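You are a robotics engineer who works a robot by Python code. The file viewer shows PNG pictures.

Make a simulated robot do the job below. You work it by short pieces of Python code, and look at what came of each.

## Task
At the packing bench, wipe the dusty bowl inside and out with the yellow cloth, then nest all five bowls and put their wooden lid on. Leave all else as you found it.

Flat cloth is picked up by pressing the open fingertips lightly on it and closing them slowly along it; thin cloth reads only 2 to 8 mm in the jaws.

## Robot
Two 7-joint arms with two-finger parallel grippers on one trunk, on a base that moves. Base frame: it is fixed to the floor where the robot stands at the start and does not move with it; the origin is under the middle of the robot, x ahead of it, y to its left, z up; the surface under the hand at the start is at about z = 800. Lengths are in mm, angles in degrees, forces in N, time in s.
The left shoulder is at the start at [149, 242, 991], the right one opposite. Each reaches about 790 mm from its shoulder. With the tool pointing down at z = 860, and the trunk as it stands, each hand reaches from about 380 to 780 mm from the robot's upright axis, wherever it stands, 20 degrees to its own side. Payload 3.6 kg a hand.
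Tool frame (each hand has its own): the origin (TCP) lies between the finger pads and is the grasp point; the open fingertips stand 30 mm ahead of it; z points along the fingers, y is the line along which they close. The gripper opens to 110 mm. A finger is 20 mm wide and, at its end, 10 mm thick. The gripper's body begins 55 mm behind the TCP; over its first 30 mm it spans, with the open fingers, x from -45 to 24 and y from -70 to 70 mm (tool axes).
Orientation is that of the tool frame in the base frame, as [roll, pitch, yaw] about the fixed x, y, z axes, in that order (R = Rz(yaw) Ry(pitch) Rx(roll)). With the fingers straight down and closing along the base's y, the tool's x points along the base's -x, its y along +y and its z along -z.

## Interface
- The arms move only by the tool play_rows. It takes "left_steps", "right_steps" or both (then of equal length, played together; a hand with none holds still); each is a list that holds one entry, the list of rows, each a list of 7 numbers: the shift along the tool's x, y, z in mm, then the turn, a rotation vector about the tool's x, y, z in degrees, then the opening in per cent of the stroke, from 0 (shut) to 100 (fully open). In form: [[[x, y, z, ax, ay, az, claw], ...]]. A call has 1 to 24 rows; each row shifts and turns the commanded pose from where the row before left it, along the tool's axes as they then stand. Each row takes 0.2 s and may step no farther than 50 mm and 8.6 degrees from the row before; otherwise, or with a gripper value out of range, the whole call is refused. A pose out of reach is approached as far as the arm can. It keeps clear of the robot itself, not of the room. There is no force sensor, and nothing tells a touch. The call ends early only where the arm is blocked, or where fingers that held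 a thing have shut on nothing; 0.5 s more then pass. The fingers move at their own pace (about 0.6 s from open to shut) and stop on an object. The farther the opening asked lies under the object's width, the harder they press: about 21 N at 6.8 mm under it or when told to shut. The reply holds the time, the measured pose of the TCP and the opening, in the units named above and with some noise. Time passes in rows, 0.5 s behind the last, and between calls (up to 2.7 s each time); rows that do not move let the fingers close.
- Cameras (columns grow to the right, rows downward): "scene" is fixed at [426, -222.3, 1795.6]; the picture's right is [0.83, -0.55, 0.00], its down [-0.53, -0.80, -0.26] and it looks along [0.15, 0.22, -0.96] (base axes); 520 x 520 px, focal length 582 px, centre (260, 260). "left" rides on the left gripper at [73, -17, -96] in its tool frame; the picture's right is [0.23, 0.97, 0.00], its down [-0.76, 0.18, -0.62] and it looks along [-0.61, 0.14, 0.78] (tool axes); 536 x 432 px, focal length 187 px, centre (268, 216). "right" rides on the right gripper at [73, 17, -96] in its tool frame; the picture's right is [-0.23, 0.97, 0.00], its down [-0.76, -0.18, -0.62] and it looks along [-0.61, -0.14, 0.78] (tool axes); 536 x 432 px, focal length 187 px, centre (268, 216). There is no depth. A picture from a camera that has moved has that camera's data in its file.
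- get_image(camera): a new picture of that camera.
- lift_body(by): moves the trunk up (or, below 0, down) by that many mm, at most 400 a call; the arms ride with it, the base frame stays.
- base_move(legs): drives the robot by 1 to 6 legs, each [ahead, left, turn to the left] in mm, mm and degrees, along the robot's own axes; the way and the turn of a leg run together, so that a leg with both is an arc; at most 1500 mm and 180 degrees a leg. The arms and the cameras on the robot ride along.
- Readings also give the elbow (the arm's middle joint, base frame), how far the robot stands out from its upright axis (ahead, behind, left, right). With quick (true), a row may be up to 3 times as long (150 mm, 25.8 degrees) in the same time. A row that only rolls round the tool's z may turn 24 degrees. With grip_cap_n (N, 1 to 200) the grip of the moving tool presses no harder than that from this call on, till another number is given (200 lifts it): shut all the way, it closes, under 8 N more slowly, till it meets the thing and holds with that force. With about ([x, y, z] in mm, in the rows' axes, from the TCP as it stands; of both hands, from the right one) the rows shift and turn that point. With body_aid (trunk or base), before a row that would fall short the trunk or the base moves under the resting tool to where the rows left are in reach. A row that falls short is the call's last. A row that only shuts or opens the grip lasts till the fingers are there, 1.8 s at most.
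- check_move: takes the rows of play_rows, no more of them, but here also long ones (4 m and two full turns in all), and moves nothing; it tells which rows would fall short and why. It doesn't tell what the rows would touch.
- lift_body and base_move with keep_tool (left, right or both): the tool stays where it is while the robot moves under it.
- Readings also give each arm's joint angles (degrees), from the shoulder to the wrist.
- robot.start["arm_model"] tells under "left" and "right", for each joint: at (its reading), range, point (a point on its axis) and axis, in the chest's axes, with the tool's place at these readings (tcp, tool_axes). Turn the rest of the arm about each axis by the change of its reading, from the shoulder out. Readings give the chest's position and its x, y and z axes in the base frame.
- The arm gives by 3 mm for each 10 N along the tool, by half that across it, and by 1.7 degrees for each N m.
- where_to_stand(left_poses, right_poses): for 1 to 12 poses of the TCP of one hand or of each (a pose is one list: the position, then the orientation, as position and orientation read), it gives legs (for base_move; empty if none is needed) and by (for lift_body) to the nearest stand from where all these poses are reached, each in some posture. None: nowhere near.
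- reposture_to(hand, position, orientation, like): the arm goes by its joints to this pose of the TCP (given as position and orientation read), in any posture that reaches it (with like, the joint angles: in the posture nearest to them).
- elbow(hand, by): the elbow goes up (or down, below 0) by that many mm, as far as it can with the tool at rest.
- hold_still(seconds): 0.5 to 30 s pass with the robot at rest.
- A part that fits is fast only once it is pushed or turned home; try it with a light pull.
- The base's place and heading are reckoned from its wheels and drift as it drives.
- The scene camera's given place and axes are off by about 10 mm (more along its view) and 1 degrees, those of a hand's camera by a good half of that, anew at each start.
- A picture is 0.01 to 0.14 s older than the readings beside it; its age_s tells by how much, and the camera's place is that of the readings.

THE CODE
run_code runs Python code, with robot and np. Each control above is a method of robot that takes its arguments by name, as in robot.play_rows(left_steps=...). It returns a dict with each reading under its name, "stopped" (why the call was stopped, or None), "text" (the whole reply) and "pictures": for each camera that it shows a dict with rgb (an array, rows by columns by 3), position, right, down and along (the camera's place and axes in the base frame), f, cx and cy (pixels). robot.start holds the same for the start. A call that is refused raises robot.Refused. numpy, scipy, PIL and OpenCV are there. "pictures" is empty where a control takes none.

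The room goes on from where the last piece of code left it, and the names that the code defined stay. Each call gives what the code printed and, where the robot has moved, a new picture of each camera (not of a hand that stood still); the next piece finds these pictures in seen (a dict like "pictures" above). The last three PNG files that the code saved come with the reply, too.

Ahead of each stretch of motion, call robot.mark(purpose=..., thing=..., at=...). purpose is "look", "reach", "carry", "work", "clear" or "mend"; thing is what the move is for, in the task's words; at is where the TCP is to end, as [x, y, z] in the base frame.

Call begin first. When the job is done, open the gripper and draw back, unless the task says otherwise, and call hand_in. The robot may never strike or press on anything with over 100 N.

Request:
begin()

```text
The code runs in /workdir/runs/start0.
t: 0.0
left_position: [336.3, 92.9, 968.3]
left_orientation: [-179.9, 0.0, 179.9]
left_opening: 110.0
left_joint angles: [154.2, 31.7, -90.9, 133.5, 161.7, -98.0, 128.2]
left_elbow: [353.7, 378.7, 1183.2]
right_position: [367.0, -189.7, 1065.3]
right_orientation: [-180.0, 0.0, 180.0]
right_opening: 109.8
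right_joint angles: [146.4, 46.7, -71.7, 121.4, -100.2, 143.5, -148.8]
right_elbow: [333.0, -449.5, 1135.4]
trunk travel left (down, up): [-112.0, 651.0]
robot x, y, heading: [-0.3, 0.3, 0.1]
stands out: [428.0, 270.0, 439.0, 520.0]
chest position: [131.0, -0.2, 998.5]
chest axes: [[0.9317, 0.0, -0.3632], [0.0, 1.0, 0.0], [0.3632, 0.0, 0.9317]]
at 0 s; pictures: scene, right, left
```

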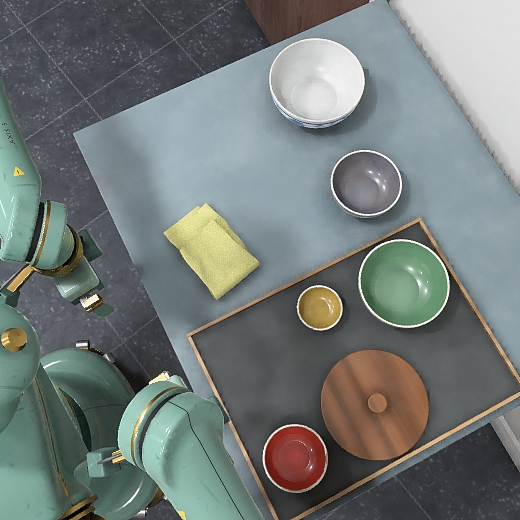

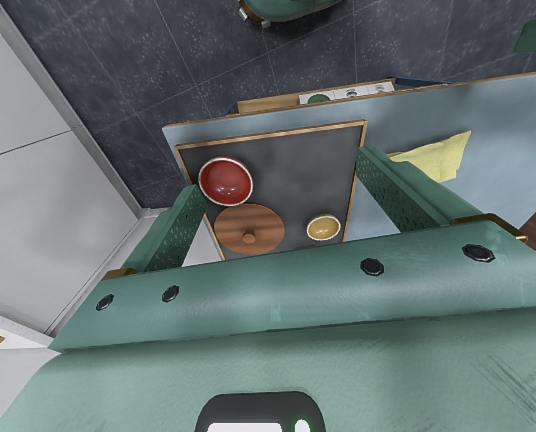

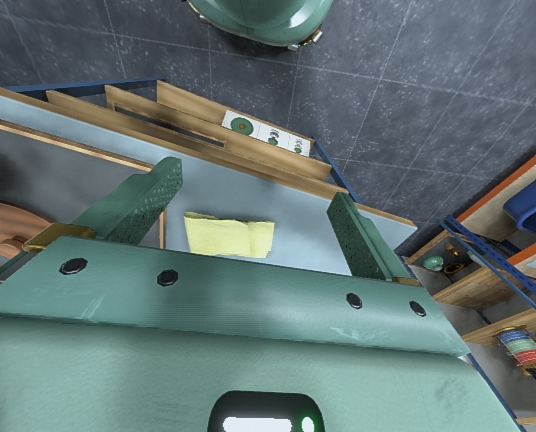

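```python
from PIL import Image
import cv2
s=robot.start
print(s.keys())
for k,p in s['pictures'].items():
    print(k,{a:(np.round(b,4).tolist() if a!='rgb' else b.shape) for a,b in p.items()})
print(s['arm_model'])
im=s['pictures']['scene']['rgb']
Image.fromarray(im).resize((1560,1560),Image.BICUBIC).save('a.png')
Image.fromarray(im[20:240,240:440]).resize((1200,1320),Image.BICUBIC).save('b.png')
Image.fromarray(im[220:510,240:470]).resize((1150,1450),Image.BICUBIC).save('c.png')
```

```text
dict_keys(['stopped', 'text', 't', 'left_position', 'left_orientation', 'left_opening', 'left_joint angles', 'left_elbow', 'right_position', 'right_orientation', 'right_opening', 'right_joint angles', 'right_elbow', 'trunk travel left (down, up)', 'robot x, y, heading', 'stands out', 'chest position', 'chest axes', 'pictures', 'arm_model'])
scene {'position': [426.0, -222.3, 1795.6], 'right': [0.8335, -0.5525, 0.0], 'down': [-0.5329, -0.8039, -0.264], 'along': [0.1459, 0.22, -0.9645], 'f': 581.8, 'cx': 260.0, 'cy': 260.0, 'age_s': 0.043, 'rgb': (520, 520, 3)}
right {'position': [294.0, -173.1, 1159.3], 'right': [0.2269, 0.9739, 0.0009], 'down': [0.7626, -0.1782, 0.6218], 'along': [0.6058, -0.1405, -0.7831], 'f': 186.7, 'cx': 268.0, 'cy': 216.0, 'age_s': 0.024, 'rgb': (432, 536, 3)}
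left {'position': [262.2, 76.0, 1065.0], 'right': [-0.2279, 0.9736, 0.0011], 'down': [0.7613, 0.1774, 0.6237], 'along': [0.607, 0.1431, -0.7817], 'f': 186.7, 'cx': 268.0, 'cy': 216.0, 'age_s': 0.022, 'rgb': (432, 536, 3)}
{'left': {'at': [154.17, 31.75, -90.89, 133.46, 161.69, -97.98, 128.15], 'range': [[-66.0, 170.0], [-23.0, 147.0], [-147.0, 147.0], [2.0, 144.0], [-164.0, 164.0], [-164.0, 164.0], [-172.0, 172.0]], 'point': [[19.3, 173.7, 0.1], [19.3, 241.8, 0.1], [53.9, 291.0, 71.7], [141.8, 381.1, 252.6], [147.3, 285.0, 260.9], [131.9, 93.2, 224.1], [151.9, 93.3, 172.9]], 'axis': [[0.0, -1.0, 0.0], [-0.9004, 0.0, 0.435], [-0.37, -0.5262, -0.7657], [0.8968, 0.0131, -0.4423], [0.0783, 0.9791, 0.1877], [-0.8166, 0.5341, 0.2189], [-0.3629, -0.0003, 0.9318]], 'slides': [False, False, False, False, False, False, False], 'tcp': [200.9, 93.3, 47.1], 'tool_axes': [[-0.9318, -0.0009, -0.3629], [-0.0009, 1.0, 0.0], [0.3629, 0.0003, -0.9318]]}, 'right': {'at': [146.39, 46.74, -71.71, 121.43, -100.2, 143.47, -148.77], 'range': [[-66.0, 170.0], [-23.0, 147.0], [-147.0, 147.0], [2.0, 144.0], [-164.0, 164.0], [-164.0, 164.0], [-172.0, 172.0]], 'point': [[19.3, -173.6, 0.1], [19.3, -241.7, 0.1], [54.7, -309.8, 53.5], [141.0, -449.9, 200.1], [143.6, -371.9, 257.2], [125.1, -188.8, 324.2], [145.1, -188.8, 272.9]], 'axis': [[0.0, -1.0, 0.0], [0.8332, 0.0, -0.553], [0.379, -0.7282, 0.571], [-0.9175, -0.215, 0.3347], [-0.0944, 0.935, 0.3418], [-0.236, 0.741, -0.6287], [0.3637, 0.0004, -0.9315]], 'slides': [False, False, False, False, False, False, False], 'tcp': [194.2, -188.7, 147.2], 'tool_axes': [[-0.9315, 0.0006, -0.3637], [0.0004, 1.0, 0.0006], [0.3637, 0.0004, -0.9315]]}}
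at 0 s; pictures: a.png, b.png, c.png
```

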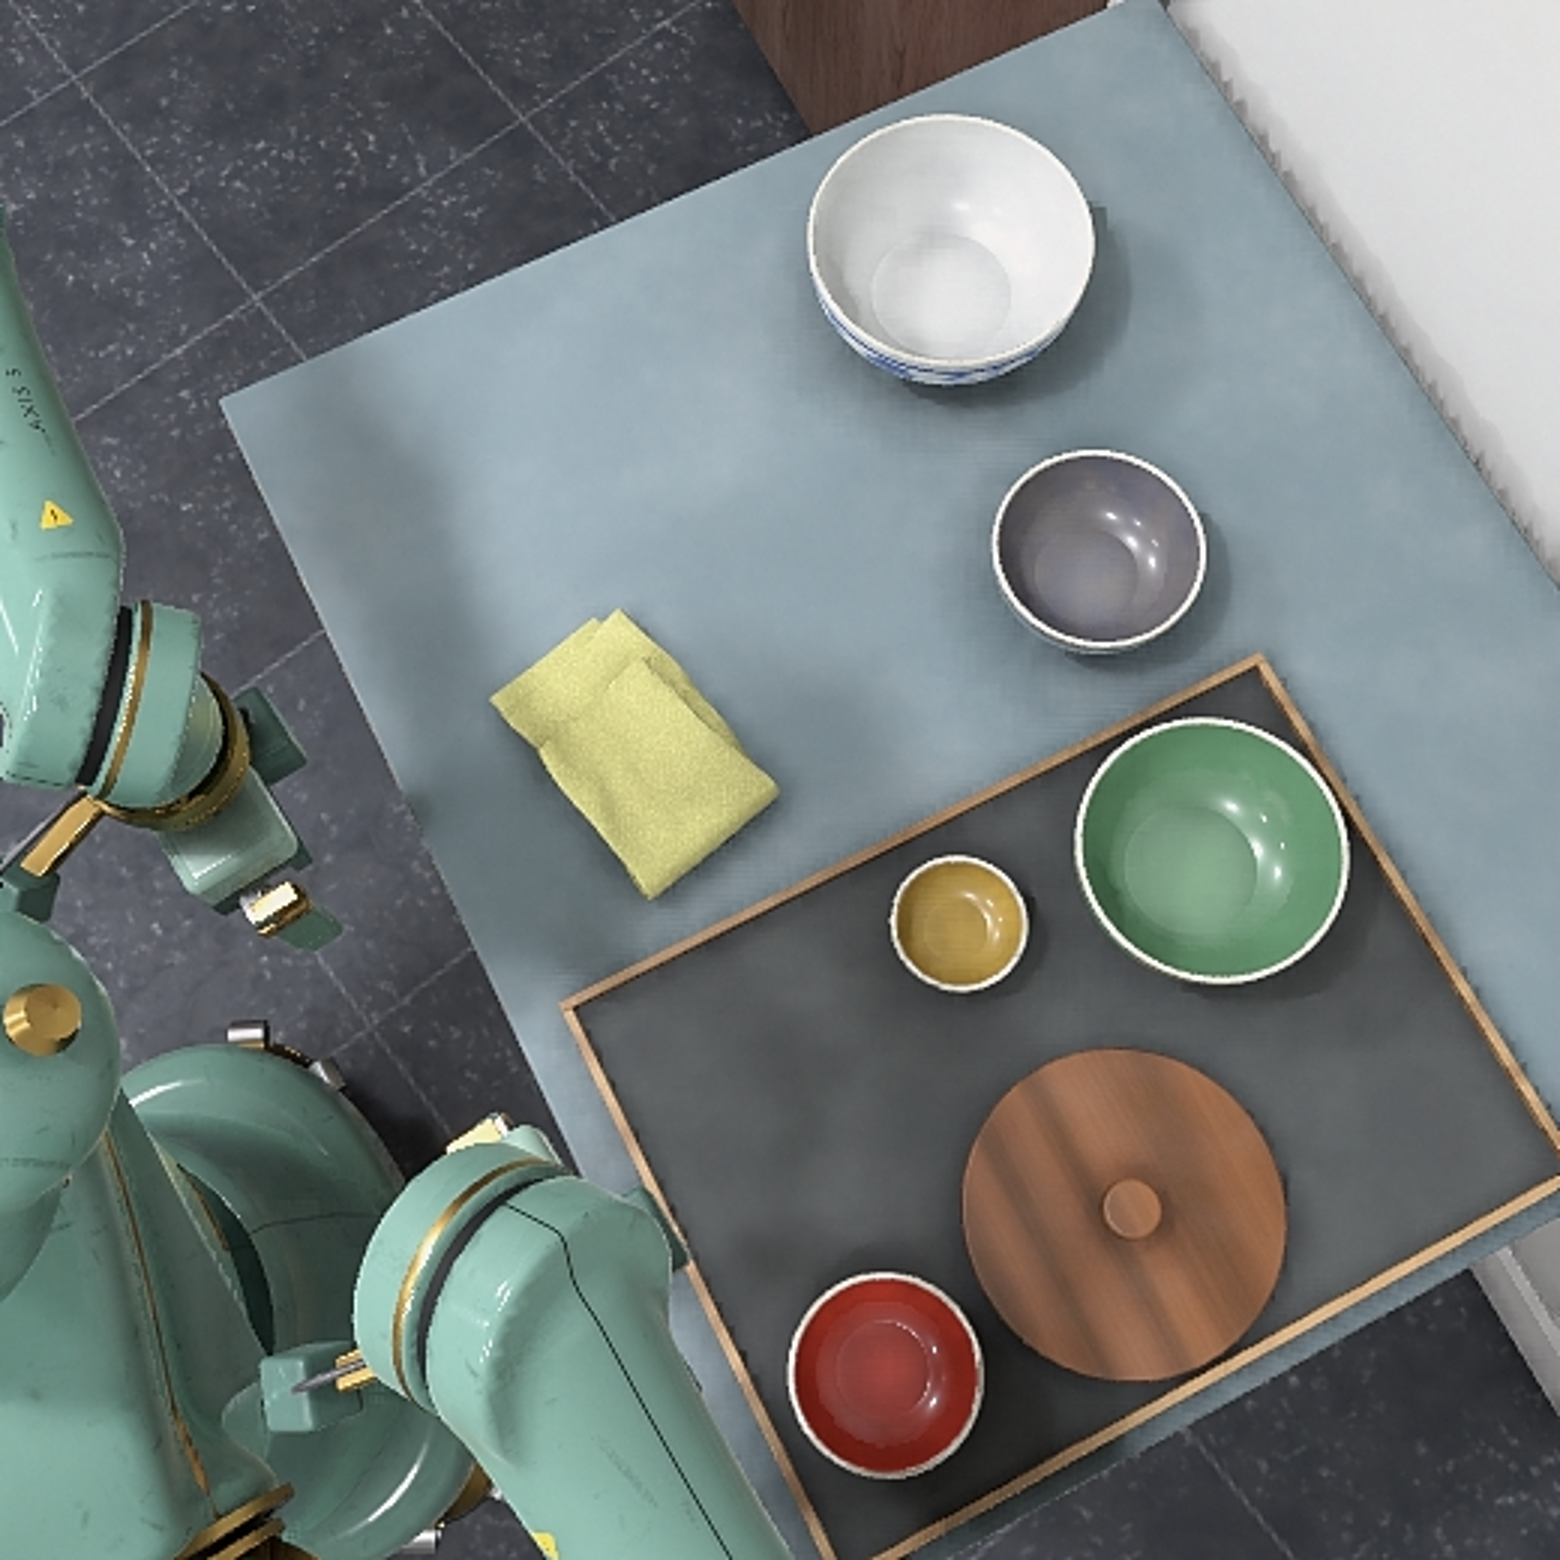

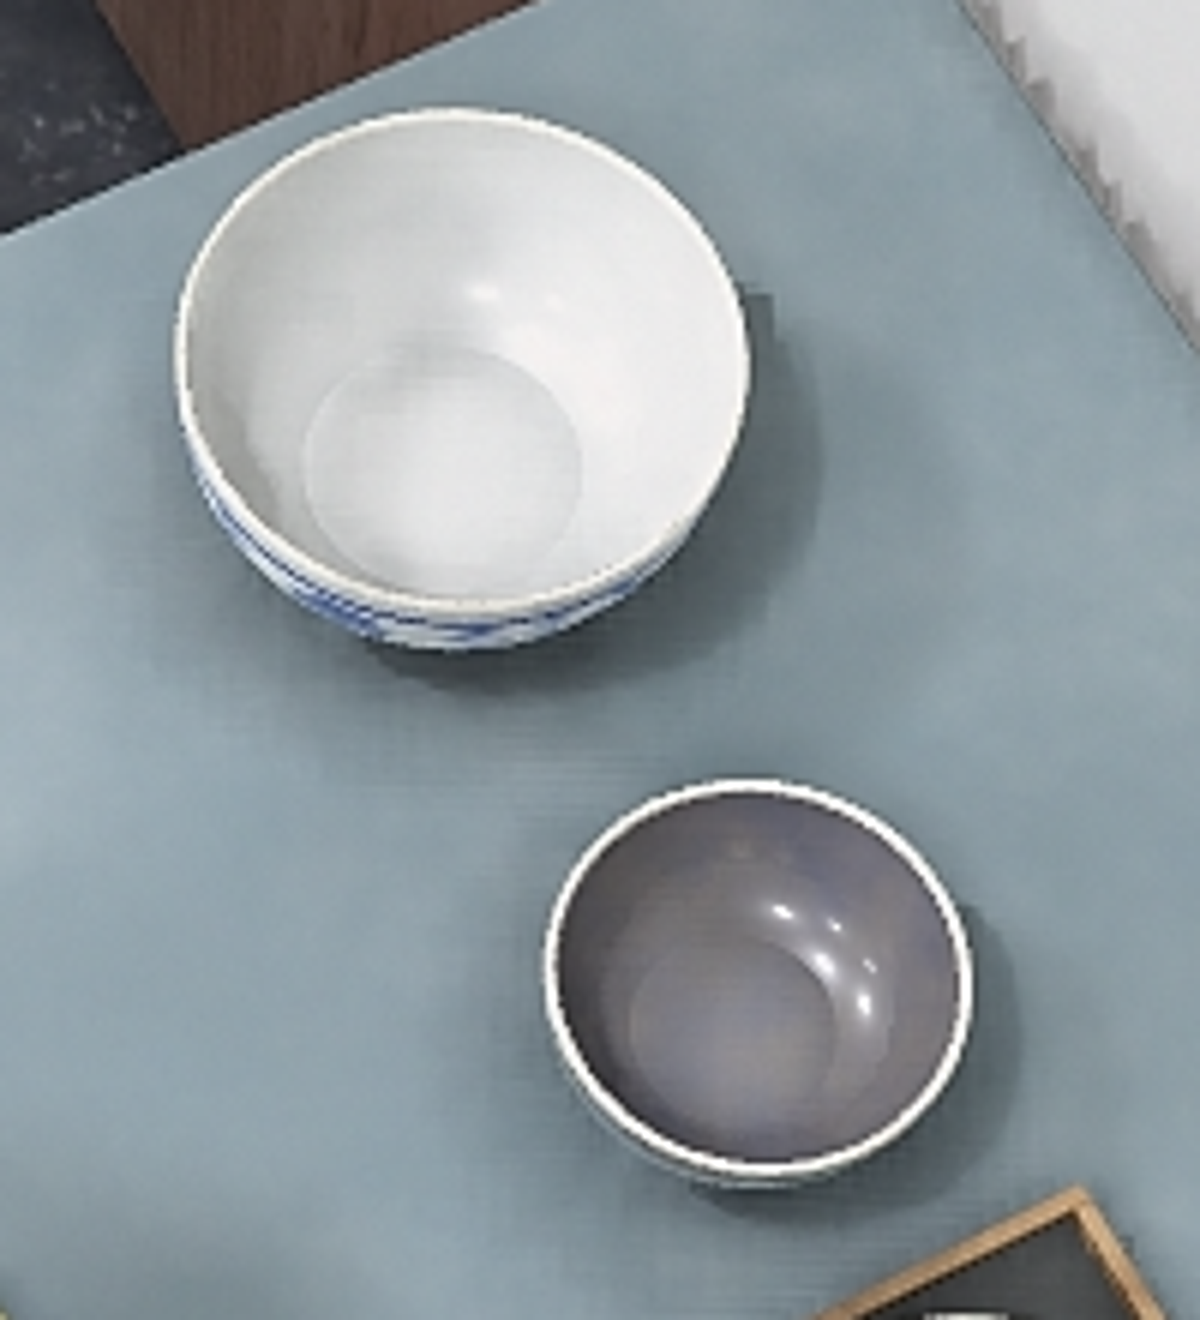

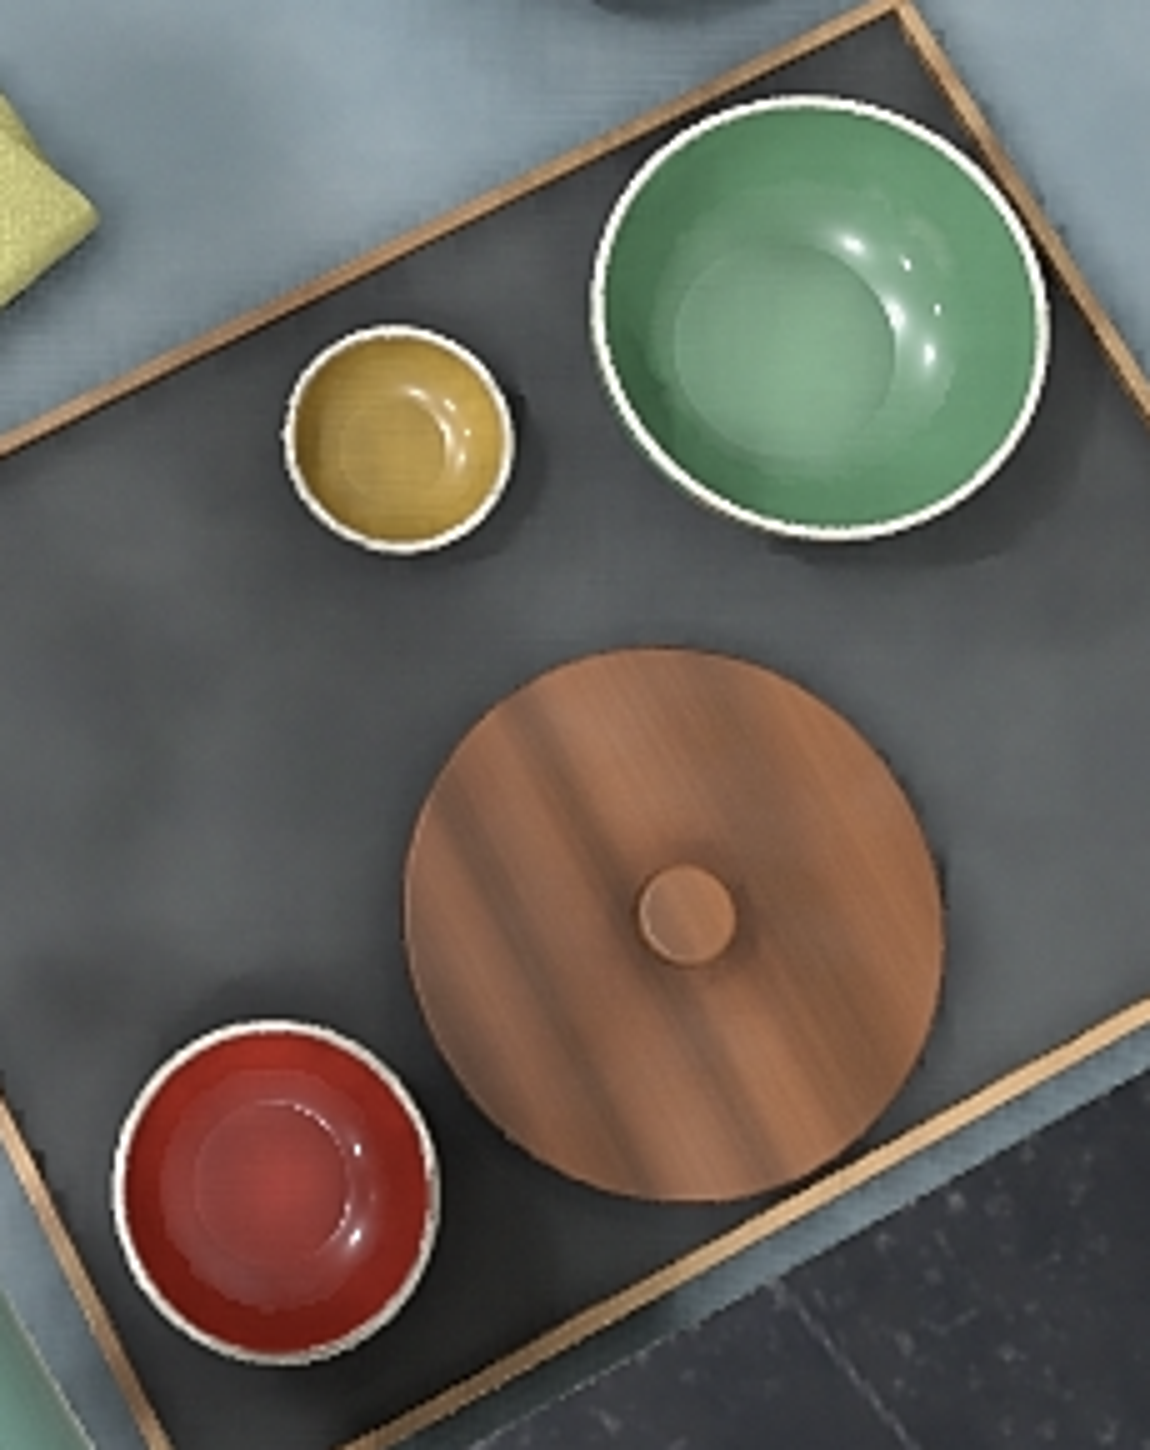

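```python
def grab(cam,n=1):
    ps=[robot.get_image(camera=cam) for _ in range(n)]
    p=dict(ps[-1]['pictures'][cam])
    p['rgb']=np.mean([q['pictures'][cam]['rgb'].astype(float) for q in ps],0).round().astype(np.uint8)
    return p
r=robot.get_image(camera='scene'); print(r['text'])
S0=grab('scene',4);L0=grab('left',4);R0=grab('right',4)
def crop(p,x0,y0,x1,y1,k,name):
    im=p['rgb'] if isinstance(p,dict) else p
    Image.fromarray(im[y0:y1,x0:x1]).resize((int((x1-x0)*k),int((y1-y0)*k)),Image.BICUBIC).save(name)
crop(S0,315,135,420,235,12,'a.png')
crop(L0,0,50,450,300,3.5,'b.png')
crop(R0,140,60,500,280,4.3,'c.png')
print(robot.get_image(camera='scene')['text'])
```

```text
taken
taken
at 0 s; pictures: a.png, b.png, c.png
```

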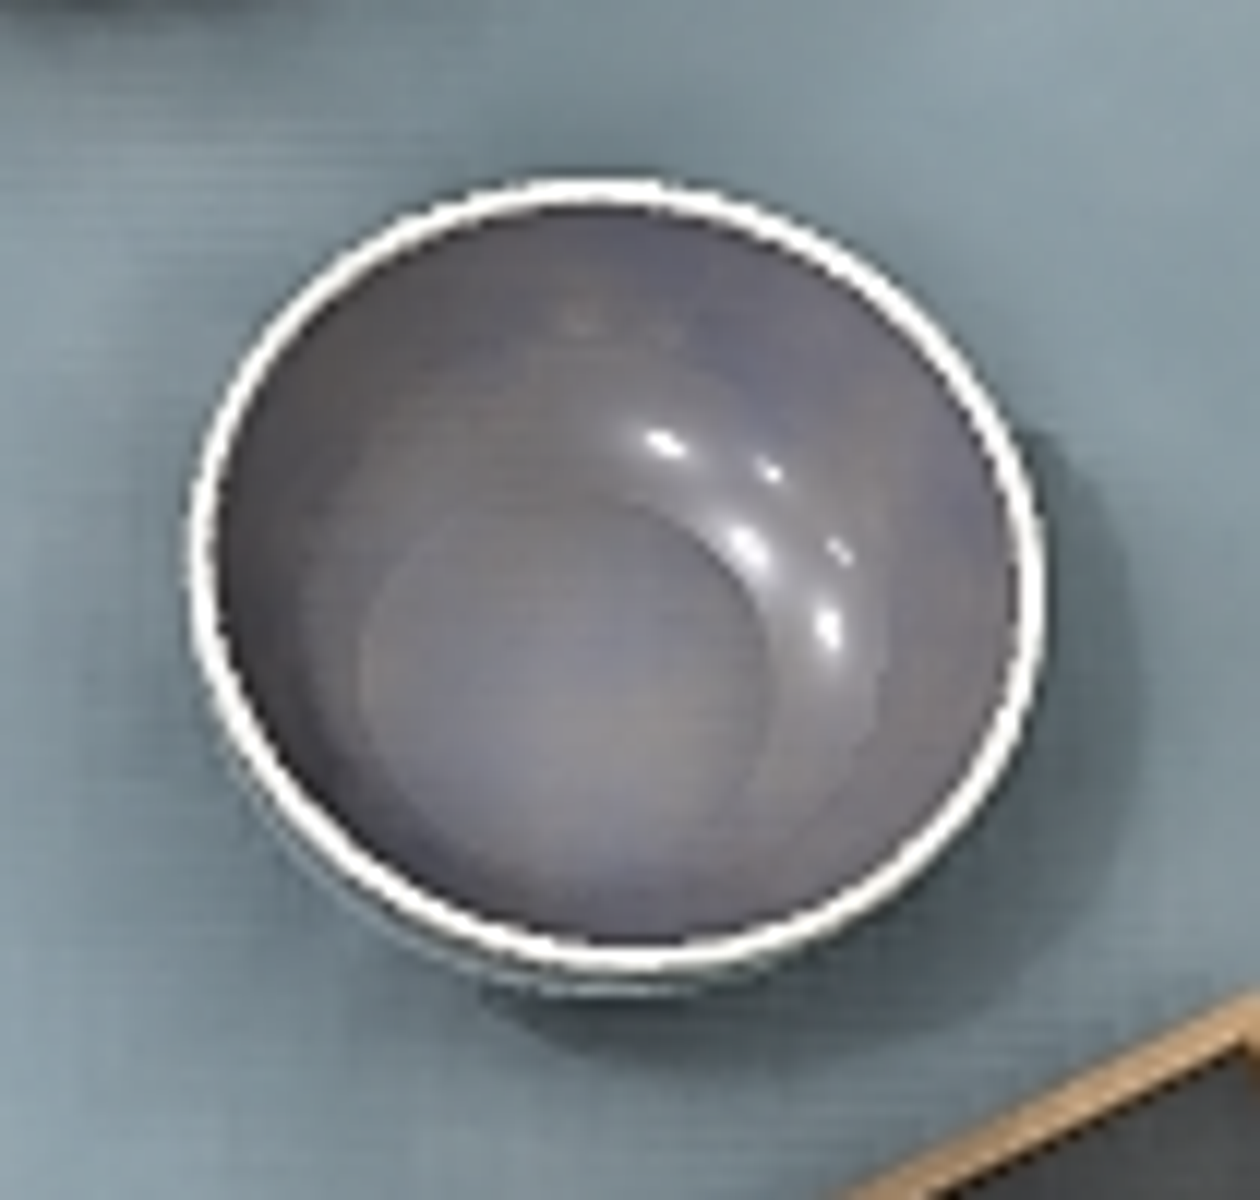

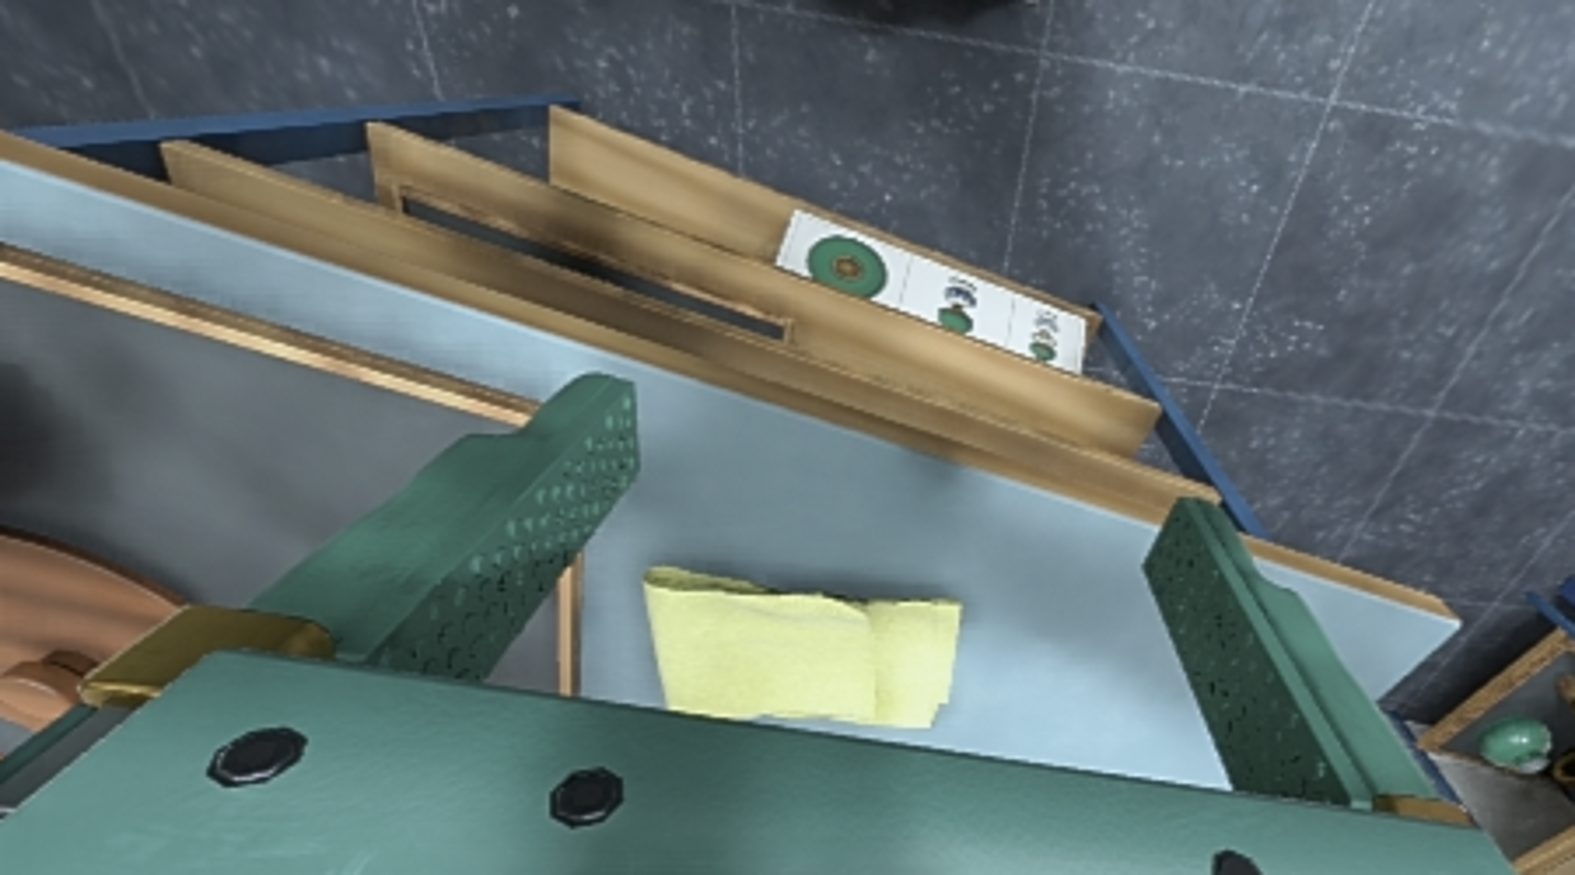

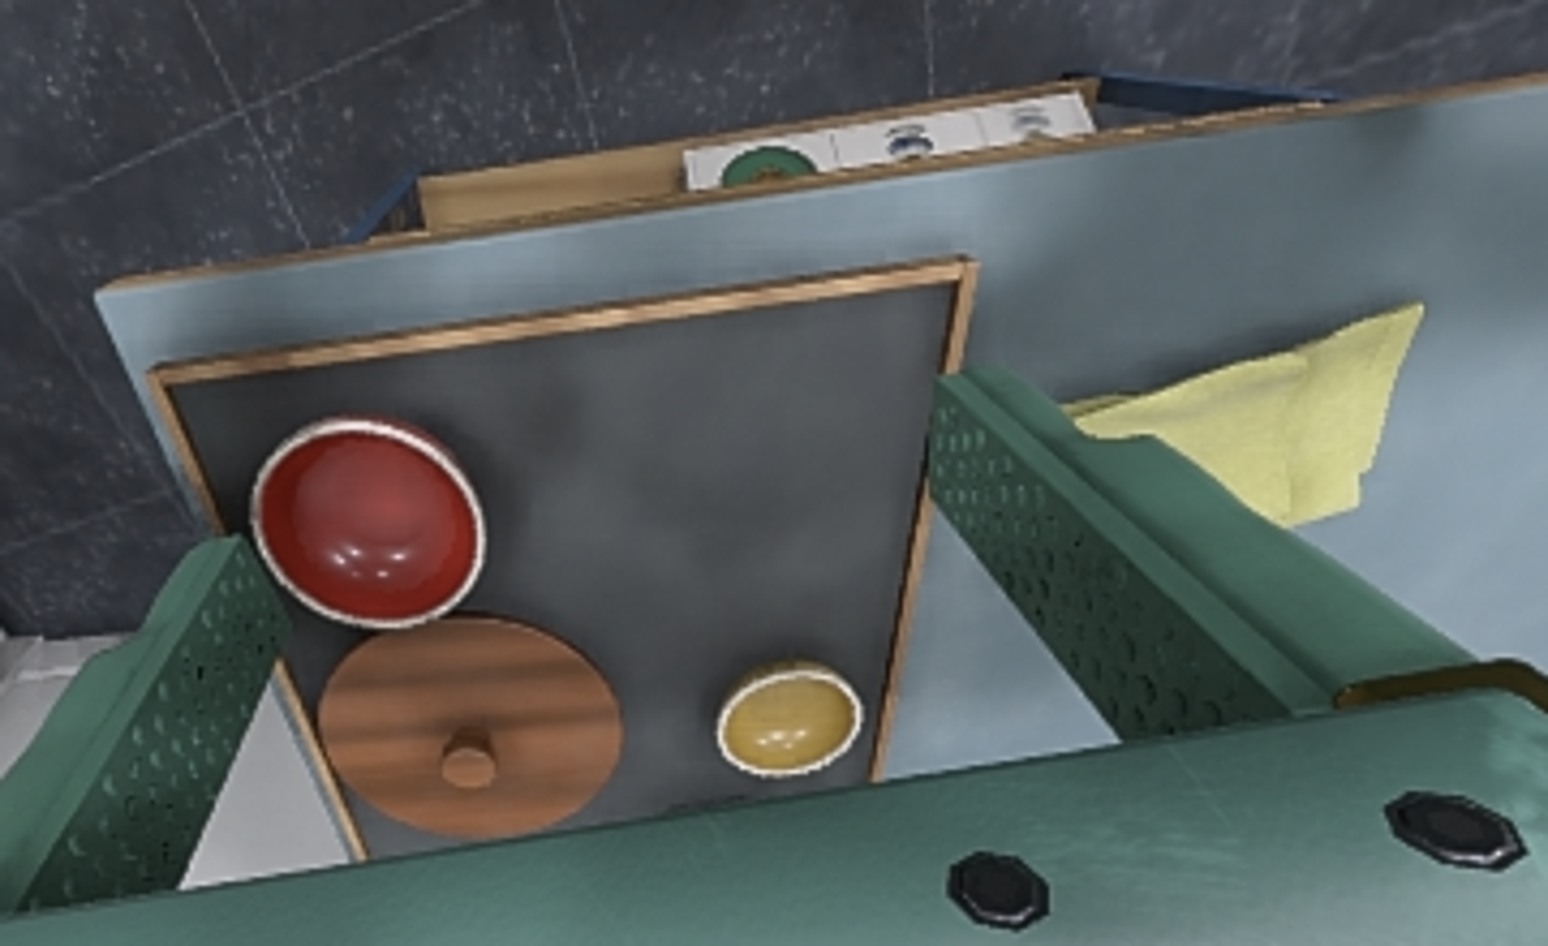

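```python
from scipy.spatial.transform import Rotation as Rot
from scipy.optimize import least_squares
from scipy.ndimage import map_coordinates
def ray(p,u,v):
    d=np.array(p['along'])+np.multiply.outer((np.asarray(u)-p['cx'])/p['f'],np.array(p['right']))+np.multiply.outer((np.asarray(v)-p['cy'])/p['f'],np.array(p['down']))
    return d/np.linalg.norm(d,axis=-1,keepdims=True)
def onz(p,u,v,z):
    d=ray(p,u,v);o=np.array(p['position'])
    t=(z-o[2])/d[...,2]
    return o+d*t[...,None]
def proj(p,X):
    d=np.asarray(X,float)-np.array(p['position'])
    z=d@np.array(p['along'])
    return np.stack([p['cx']+p['f']*(d@np.array(p['right']))/z,p['cy']+p['f']*(d@np.array(p['down']))/z],-1)
def tri(obs):
    A=np.zeros((3,3));b=np.zeros(3)
    for p,u,v in obs:
        d=ray(p,u,v);M=np.eye(3)-np.outer(d,d);A+=M;b+=M@np.array(p['position'])
    X=np.linalg.solve(A,b)
    return X,[np.round(proj(p,X)-[u,v],1) for p,u,v in obs]
np.set_printoptions(precision=1,suppress=True,linewidth=160)
print('table corner',tri([(S0,221/3,401/3),(L0,1461/3.5,50+622/3.5)]))
print('tray corner',tri([(S0,560/3,1003/3),(R0,140+978/4.3,60+261/4.3)]))
print('cloth corner',tri([(S0,491/3,698/3),(R0,140+1423/4.3,60+303/4.3),(L0,962/3.5,50+603/3.5)]))
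print('knob',tri([(S0,1132/3,1209/3),(R0,140+469/4.3,60+768/4.3)]))
for n,(u,v) in dict(t1=(221,401),t2=(1160,0),t3=(580,1170),t4=(1470,1268),c1=(491,698),c2=(620,608),c3=(780,792),c4=(650,898),cf1=(540,748),cf2=(645,657),tr1=(560,1003),tr2=(1260,652),tr3=(1560,1190)).items():
    print(n,onz(S0,u/3,v/3,800))
crop(L0,215,100,320,165,14,'a.png')
```

```text
table corner (array([421.5, 394.5, 813.8]), [array([1.1, 0.4]), array([ 1.4, -0.1])])
tray corner (array([396.9, -37.8, 832.2]), [array([-2.7, -1.1]), array([-2.9,  2.4])])
cloth corner (array([455.1, 134.3, 828.4]), [array([-2.6,  0.5]), array([-3.1,  3.6]), array([ 0.7, -0.5])])
knob (array([ 598.8, -298.5,  837.3]), [array([-1.3, -4.4]), array([-2.9, -0.2])])
t1 [420.2 404.9 800. ]
t2 [1091.1  317.5  800. ]
t3 [ 359.2 -121.4  800. ]
t4 [ 739.  -436.3  800. ]
c1 [460.4 142.9 800. ]
c2 [555.4 148.9 800. ]
c3 [572.5  -1.3 800. ]
c4 [474.4 -12.7 800. ]
cf1 [468.6 100.  800. ]
cf2 [551.2 113.9 800. ]
tr1 [398.8 -35.9 800. ]
tr2 [862.3 -88.5 800. ]
tr3 [ 807.4 -431.5  800. ]
at 0 s; pictures: a.png
```

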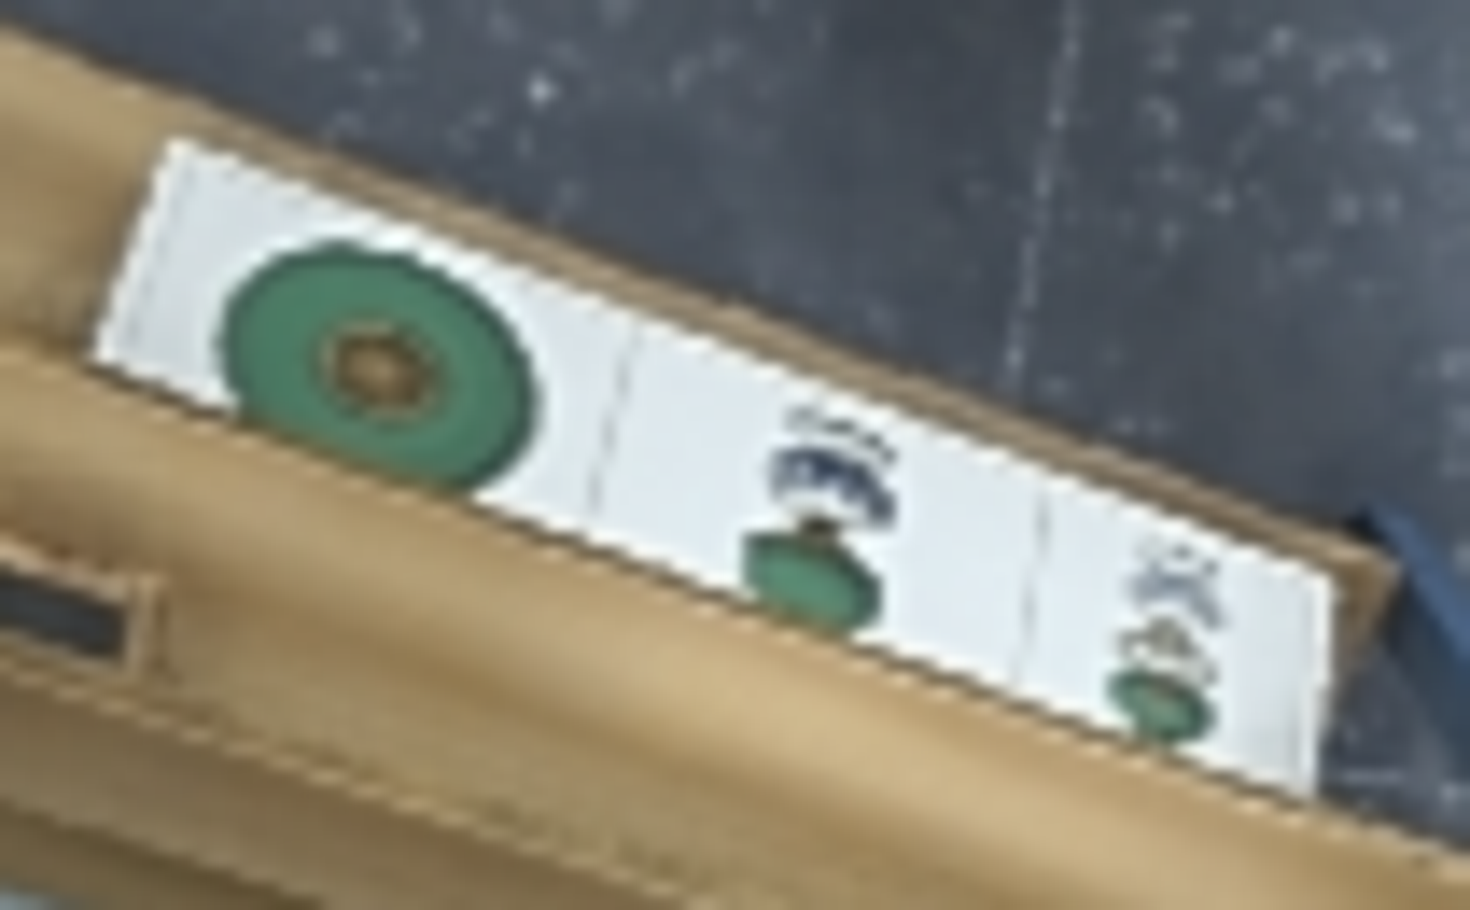

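```python
def rim_pts(p,c,r,z,w=6,n=90,mode='white'):
    # find the bright rim line near circle (c,r,z); returns pixel points
    img=p['rgb'].astype(float)
    g=img.min(2)
    out=[]
    for a in np.linspace(0,2*np.pi,n,endpoint=False):
        rr=np.linspace(r-w,r+w,49)
        X=np.stack([c[0]+rr*np.cos(a),c[1]+rr*np.sin(a),np.full_like(rr,z)],1)
        uv=proj(p,X)
        val=map_coordinates(g,[uv[:,1]-0.5,uv[:,0]-0.5],order=1)
        th=val.max()-0.3*(val.max()-max(val[:6].mean(),val[-6:].mean()))
        wt=np.clip(val-th,0,None)
        if wt.sum()>0: out.append((uv*wt[:,None]).sum(0)/wt.sum())
    return np.array(out)
def fitc(P):
    c=P[:,:2].mean(0)
    f=least_squares(lambda x:np.hypot(P[:,0]-x[0],P[:,1]-x[1])-x[2],[c[0],c[1],50],loss='soft_l1',f_scale=0.5)
    return f.x,np.std(f.fun)
init={'white':((952,238),141,895),'blue':((1099,549),104,865),'green':((1212,850),134,885),'yellow':((959,923),67,845),'red':((886,1375),95,858)}
rimS={}
for k,((u,v),rp,z) in init.items():
    c=onz(S0,u/3,v/3,z);r=np.linalg.norm(onz(S0,(u+rp)/3,v/3,z)-c)
    for it in range(3):
        uv=rim_pts(S0,c,r,z,w=5)
        x,e=fitc(onz(S0,uv[:,0],uv[:,1],z));c=x[:2];r=x[2]
    rimS[k]=uv
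    print(k,x,z,round(e,2))
# floor circles
fl={'white':(240+443/6,20+475/6,138/6),'blue':(315+567/12,135+688/12,207/12),'green':(240+785/5,220+352/5,110/5),'yellow':(240+395/5,220+447/5,54/5),'red':(240+273/5,220+1183/5,80/5)}
for k,(u,v,rp) in fl.items():
    for z in (805,810,815):
        c=onz(S0,u,v,z);print(k,c,np.linalg.norm(onz(S0,u+rp,v,z)-c).round(1))
c=onz(S0,240+675/5,220+923/5,820);print('lid',c,np.linalg.norm(onz(S0,240+945/5,220+923/5,820)-c))
c=onz(S0,240+687/5,220+916/5,845);print('knob',c,np.linalg.norm(onz(S0,240+736/5,220+916/5,845)-c))
```

```text
white [826.7 202.2  81.6] 895 0.51
blue [795.8   4.4  59.4] 865 0.23
green [ 735.7 -173.7   71.2] 885 0.17
yellow [ 607.  -128.3   36.5] 845 0.18
red [ 439.4 -299.7   48.4] 858 0.28
white [837.5 212.3 805. ] 43.9
white [835.4 210.1 810. ] 43.7
white [833.3 207.9 815. ] 43.5
blue [801.9   7.3 805. ] 31.5
blue [800.    6.1 810. ] 31.3
blue [798.1   4.9 815. ] 31.1
green [ 744.3 -173.8  805. ] 38.3
green [ 742.7 -174.   810. ] 38.1
green [ 741.1 -174.3  815. ] 37.9
yellow [ 611.9 -126.2  805. ] 18.6
yellow [ 610.9 -126.7  810. ] 18.5
yellow [ 610.  -127.2  815. ] 18.4
red [ 440.5 -301.7  805. ] 25.9
red [ 440.4 -301.3  810. ] 25.7
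red [ 440.3 -300.9  815. ] 25.6
lid [ 594.8 -306.6  820. ] 87.90260580299824
knob [ 594.9 -304.8  845. ] 15.553495042334342
at 0 s; pictures: none, as the robot has not moved
```

```python
crop(L0,140,0,380,200,6,'a.png')
crop(S0,0,180,260,520,4.5,'b.png')
crop(R0,200,0,470,130,5.5,'c.png')
for z in (0,100,150,200):
    print(z,'base front L',onz(L0,275,46,z),'wheel',onz(L0,305,45,z),'R',onz(R0,275,22,z))
print('leg foot',onz(L0,578/3.5,50+100/3.5,0),onz(L0,1097/3.5,50+302/3.5,0),onz(R0,140+415/4.3,60+173/4.3,0),onz(R0,140+1062/4.3,60+73/4.3,0))
print(robot.where_to_stand(right_poses=[[835,210,920,180,0,180],[595,-305,860,180,0,180]]))
print(robot.where_to_stand(right_poses=[[835,210,920,180,-25,200],[595,-305,860,180,-25,180]]))
print(robot.where_to_stand(right_poses=[[835,210,920,180,25,200],[595,-305,860,180,25,180]]))
print(robot.where_to_stand(left_poses=[[835,210,920,180,0,180]]))
```

```text
0 base front L [187.4  90.3   0. ] wheel [155.6 212.6   0. ] R [ 149.5 -107.2    0. ]
100 base front L [194.5  88.9 100. ] wheel [165.6 199.8 100. ] R [ 162.  -112.9  100. ]
150 base front L [198.   88.3 150. ] wheel [170.6 193.4 150. ] R [ 168.2 -115.8  150. ]
200 base front L [201.5  87.6 200. ] wheel [175.6 187.  200. ] R [ 174.4 -118.6  200. ]
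leg foot [ 409.9 -373.4    0. ] [492.4 385.3   0. ] [ 387.9 -365.8    0. ] [463.9 397.3   0. ]
{'stopped': None, 'text': 'legs: [[150.0, 225.0, 0.0], [0.0, 0.0, 30.0]]\nby: 0.0', 'legs': [[150.0, 225.0, 0.0], [0.0, 0.0, 30.0]], 'by': 0.0, 'pictures': {}}
{'stopped': None, 'text': 'legs: [[150.0, 75.0, 0.0], [0.0, 0.0, 60.0]]\nby: 0.0', 'legs': [[150.0, 75.0, 0.0], [0.0, 0.0, 60.0]], 'by': 0.0, 'pictures': {}}
{'stopped': None, 'text': 'legs: [[150.0, 150.0, 0.0], [0.0, 0.0, 15.0]]\nby: 0.0', 'legs': [[150.0, 150.0, 0.0], [0.0, 0.0, 15.0]], 'by': 0.0, 'pictures': {}}
{'stopped': None, 'text': 'legs: [[150.0, 0.0, 0.0], [0.0, 0.0, -30.0]]\nby: 100.0', 'legs': [[150.0, 0.0, 0.0], [0.0, 0.0, -30.0]], 'by': 100.0, 'pictures': {}}
at 0 s; pictures: scene, a.png, b.png, c.png
```

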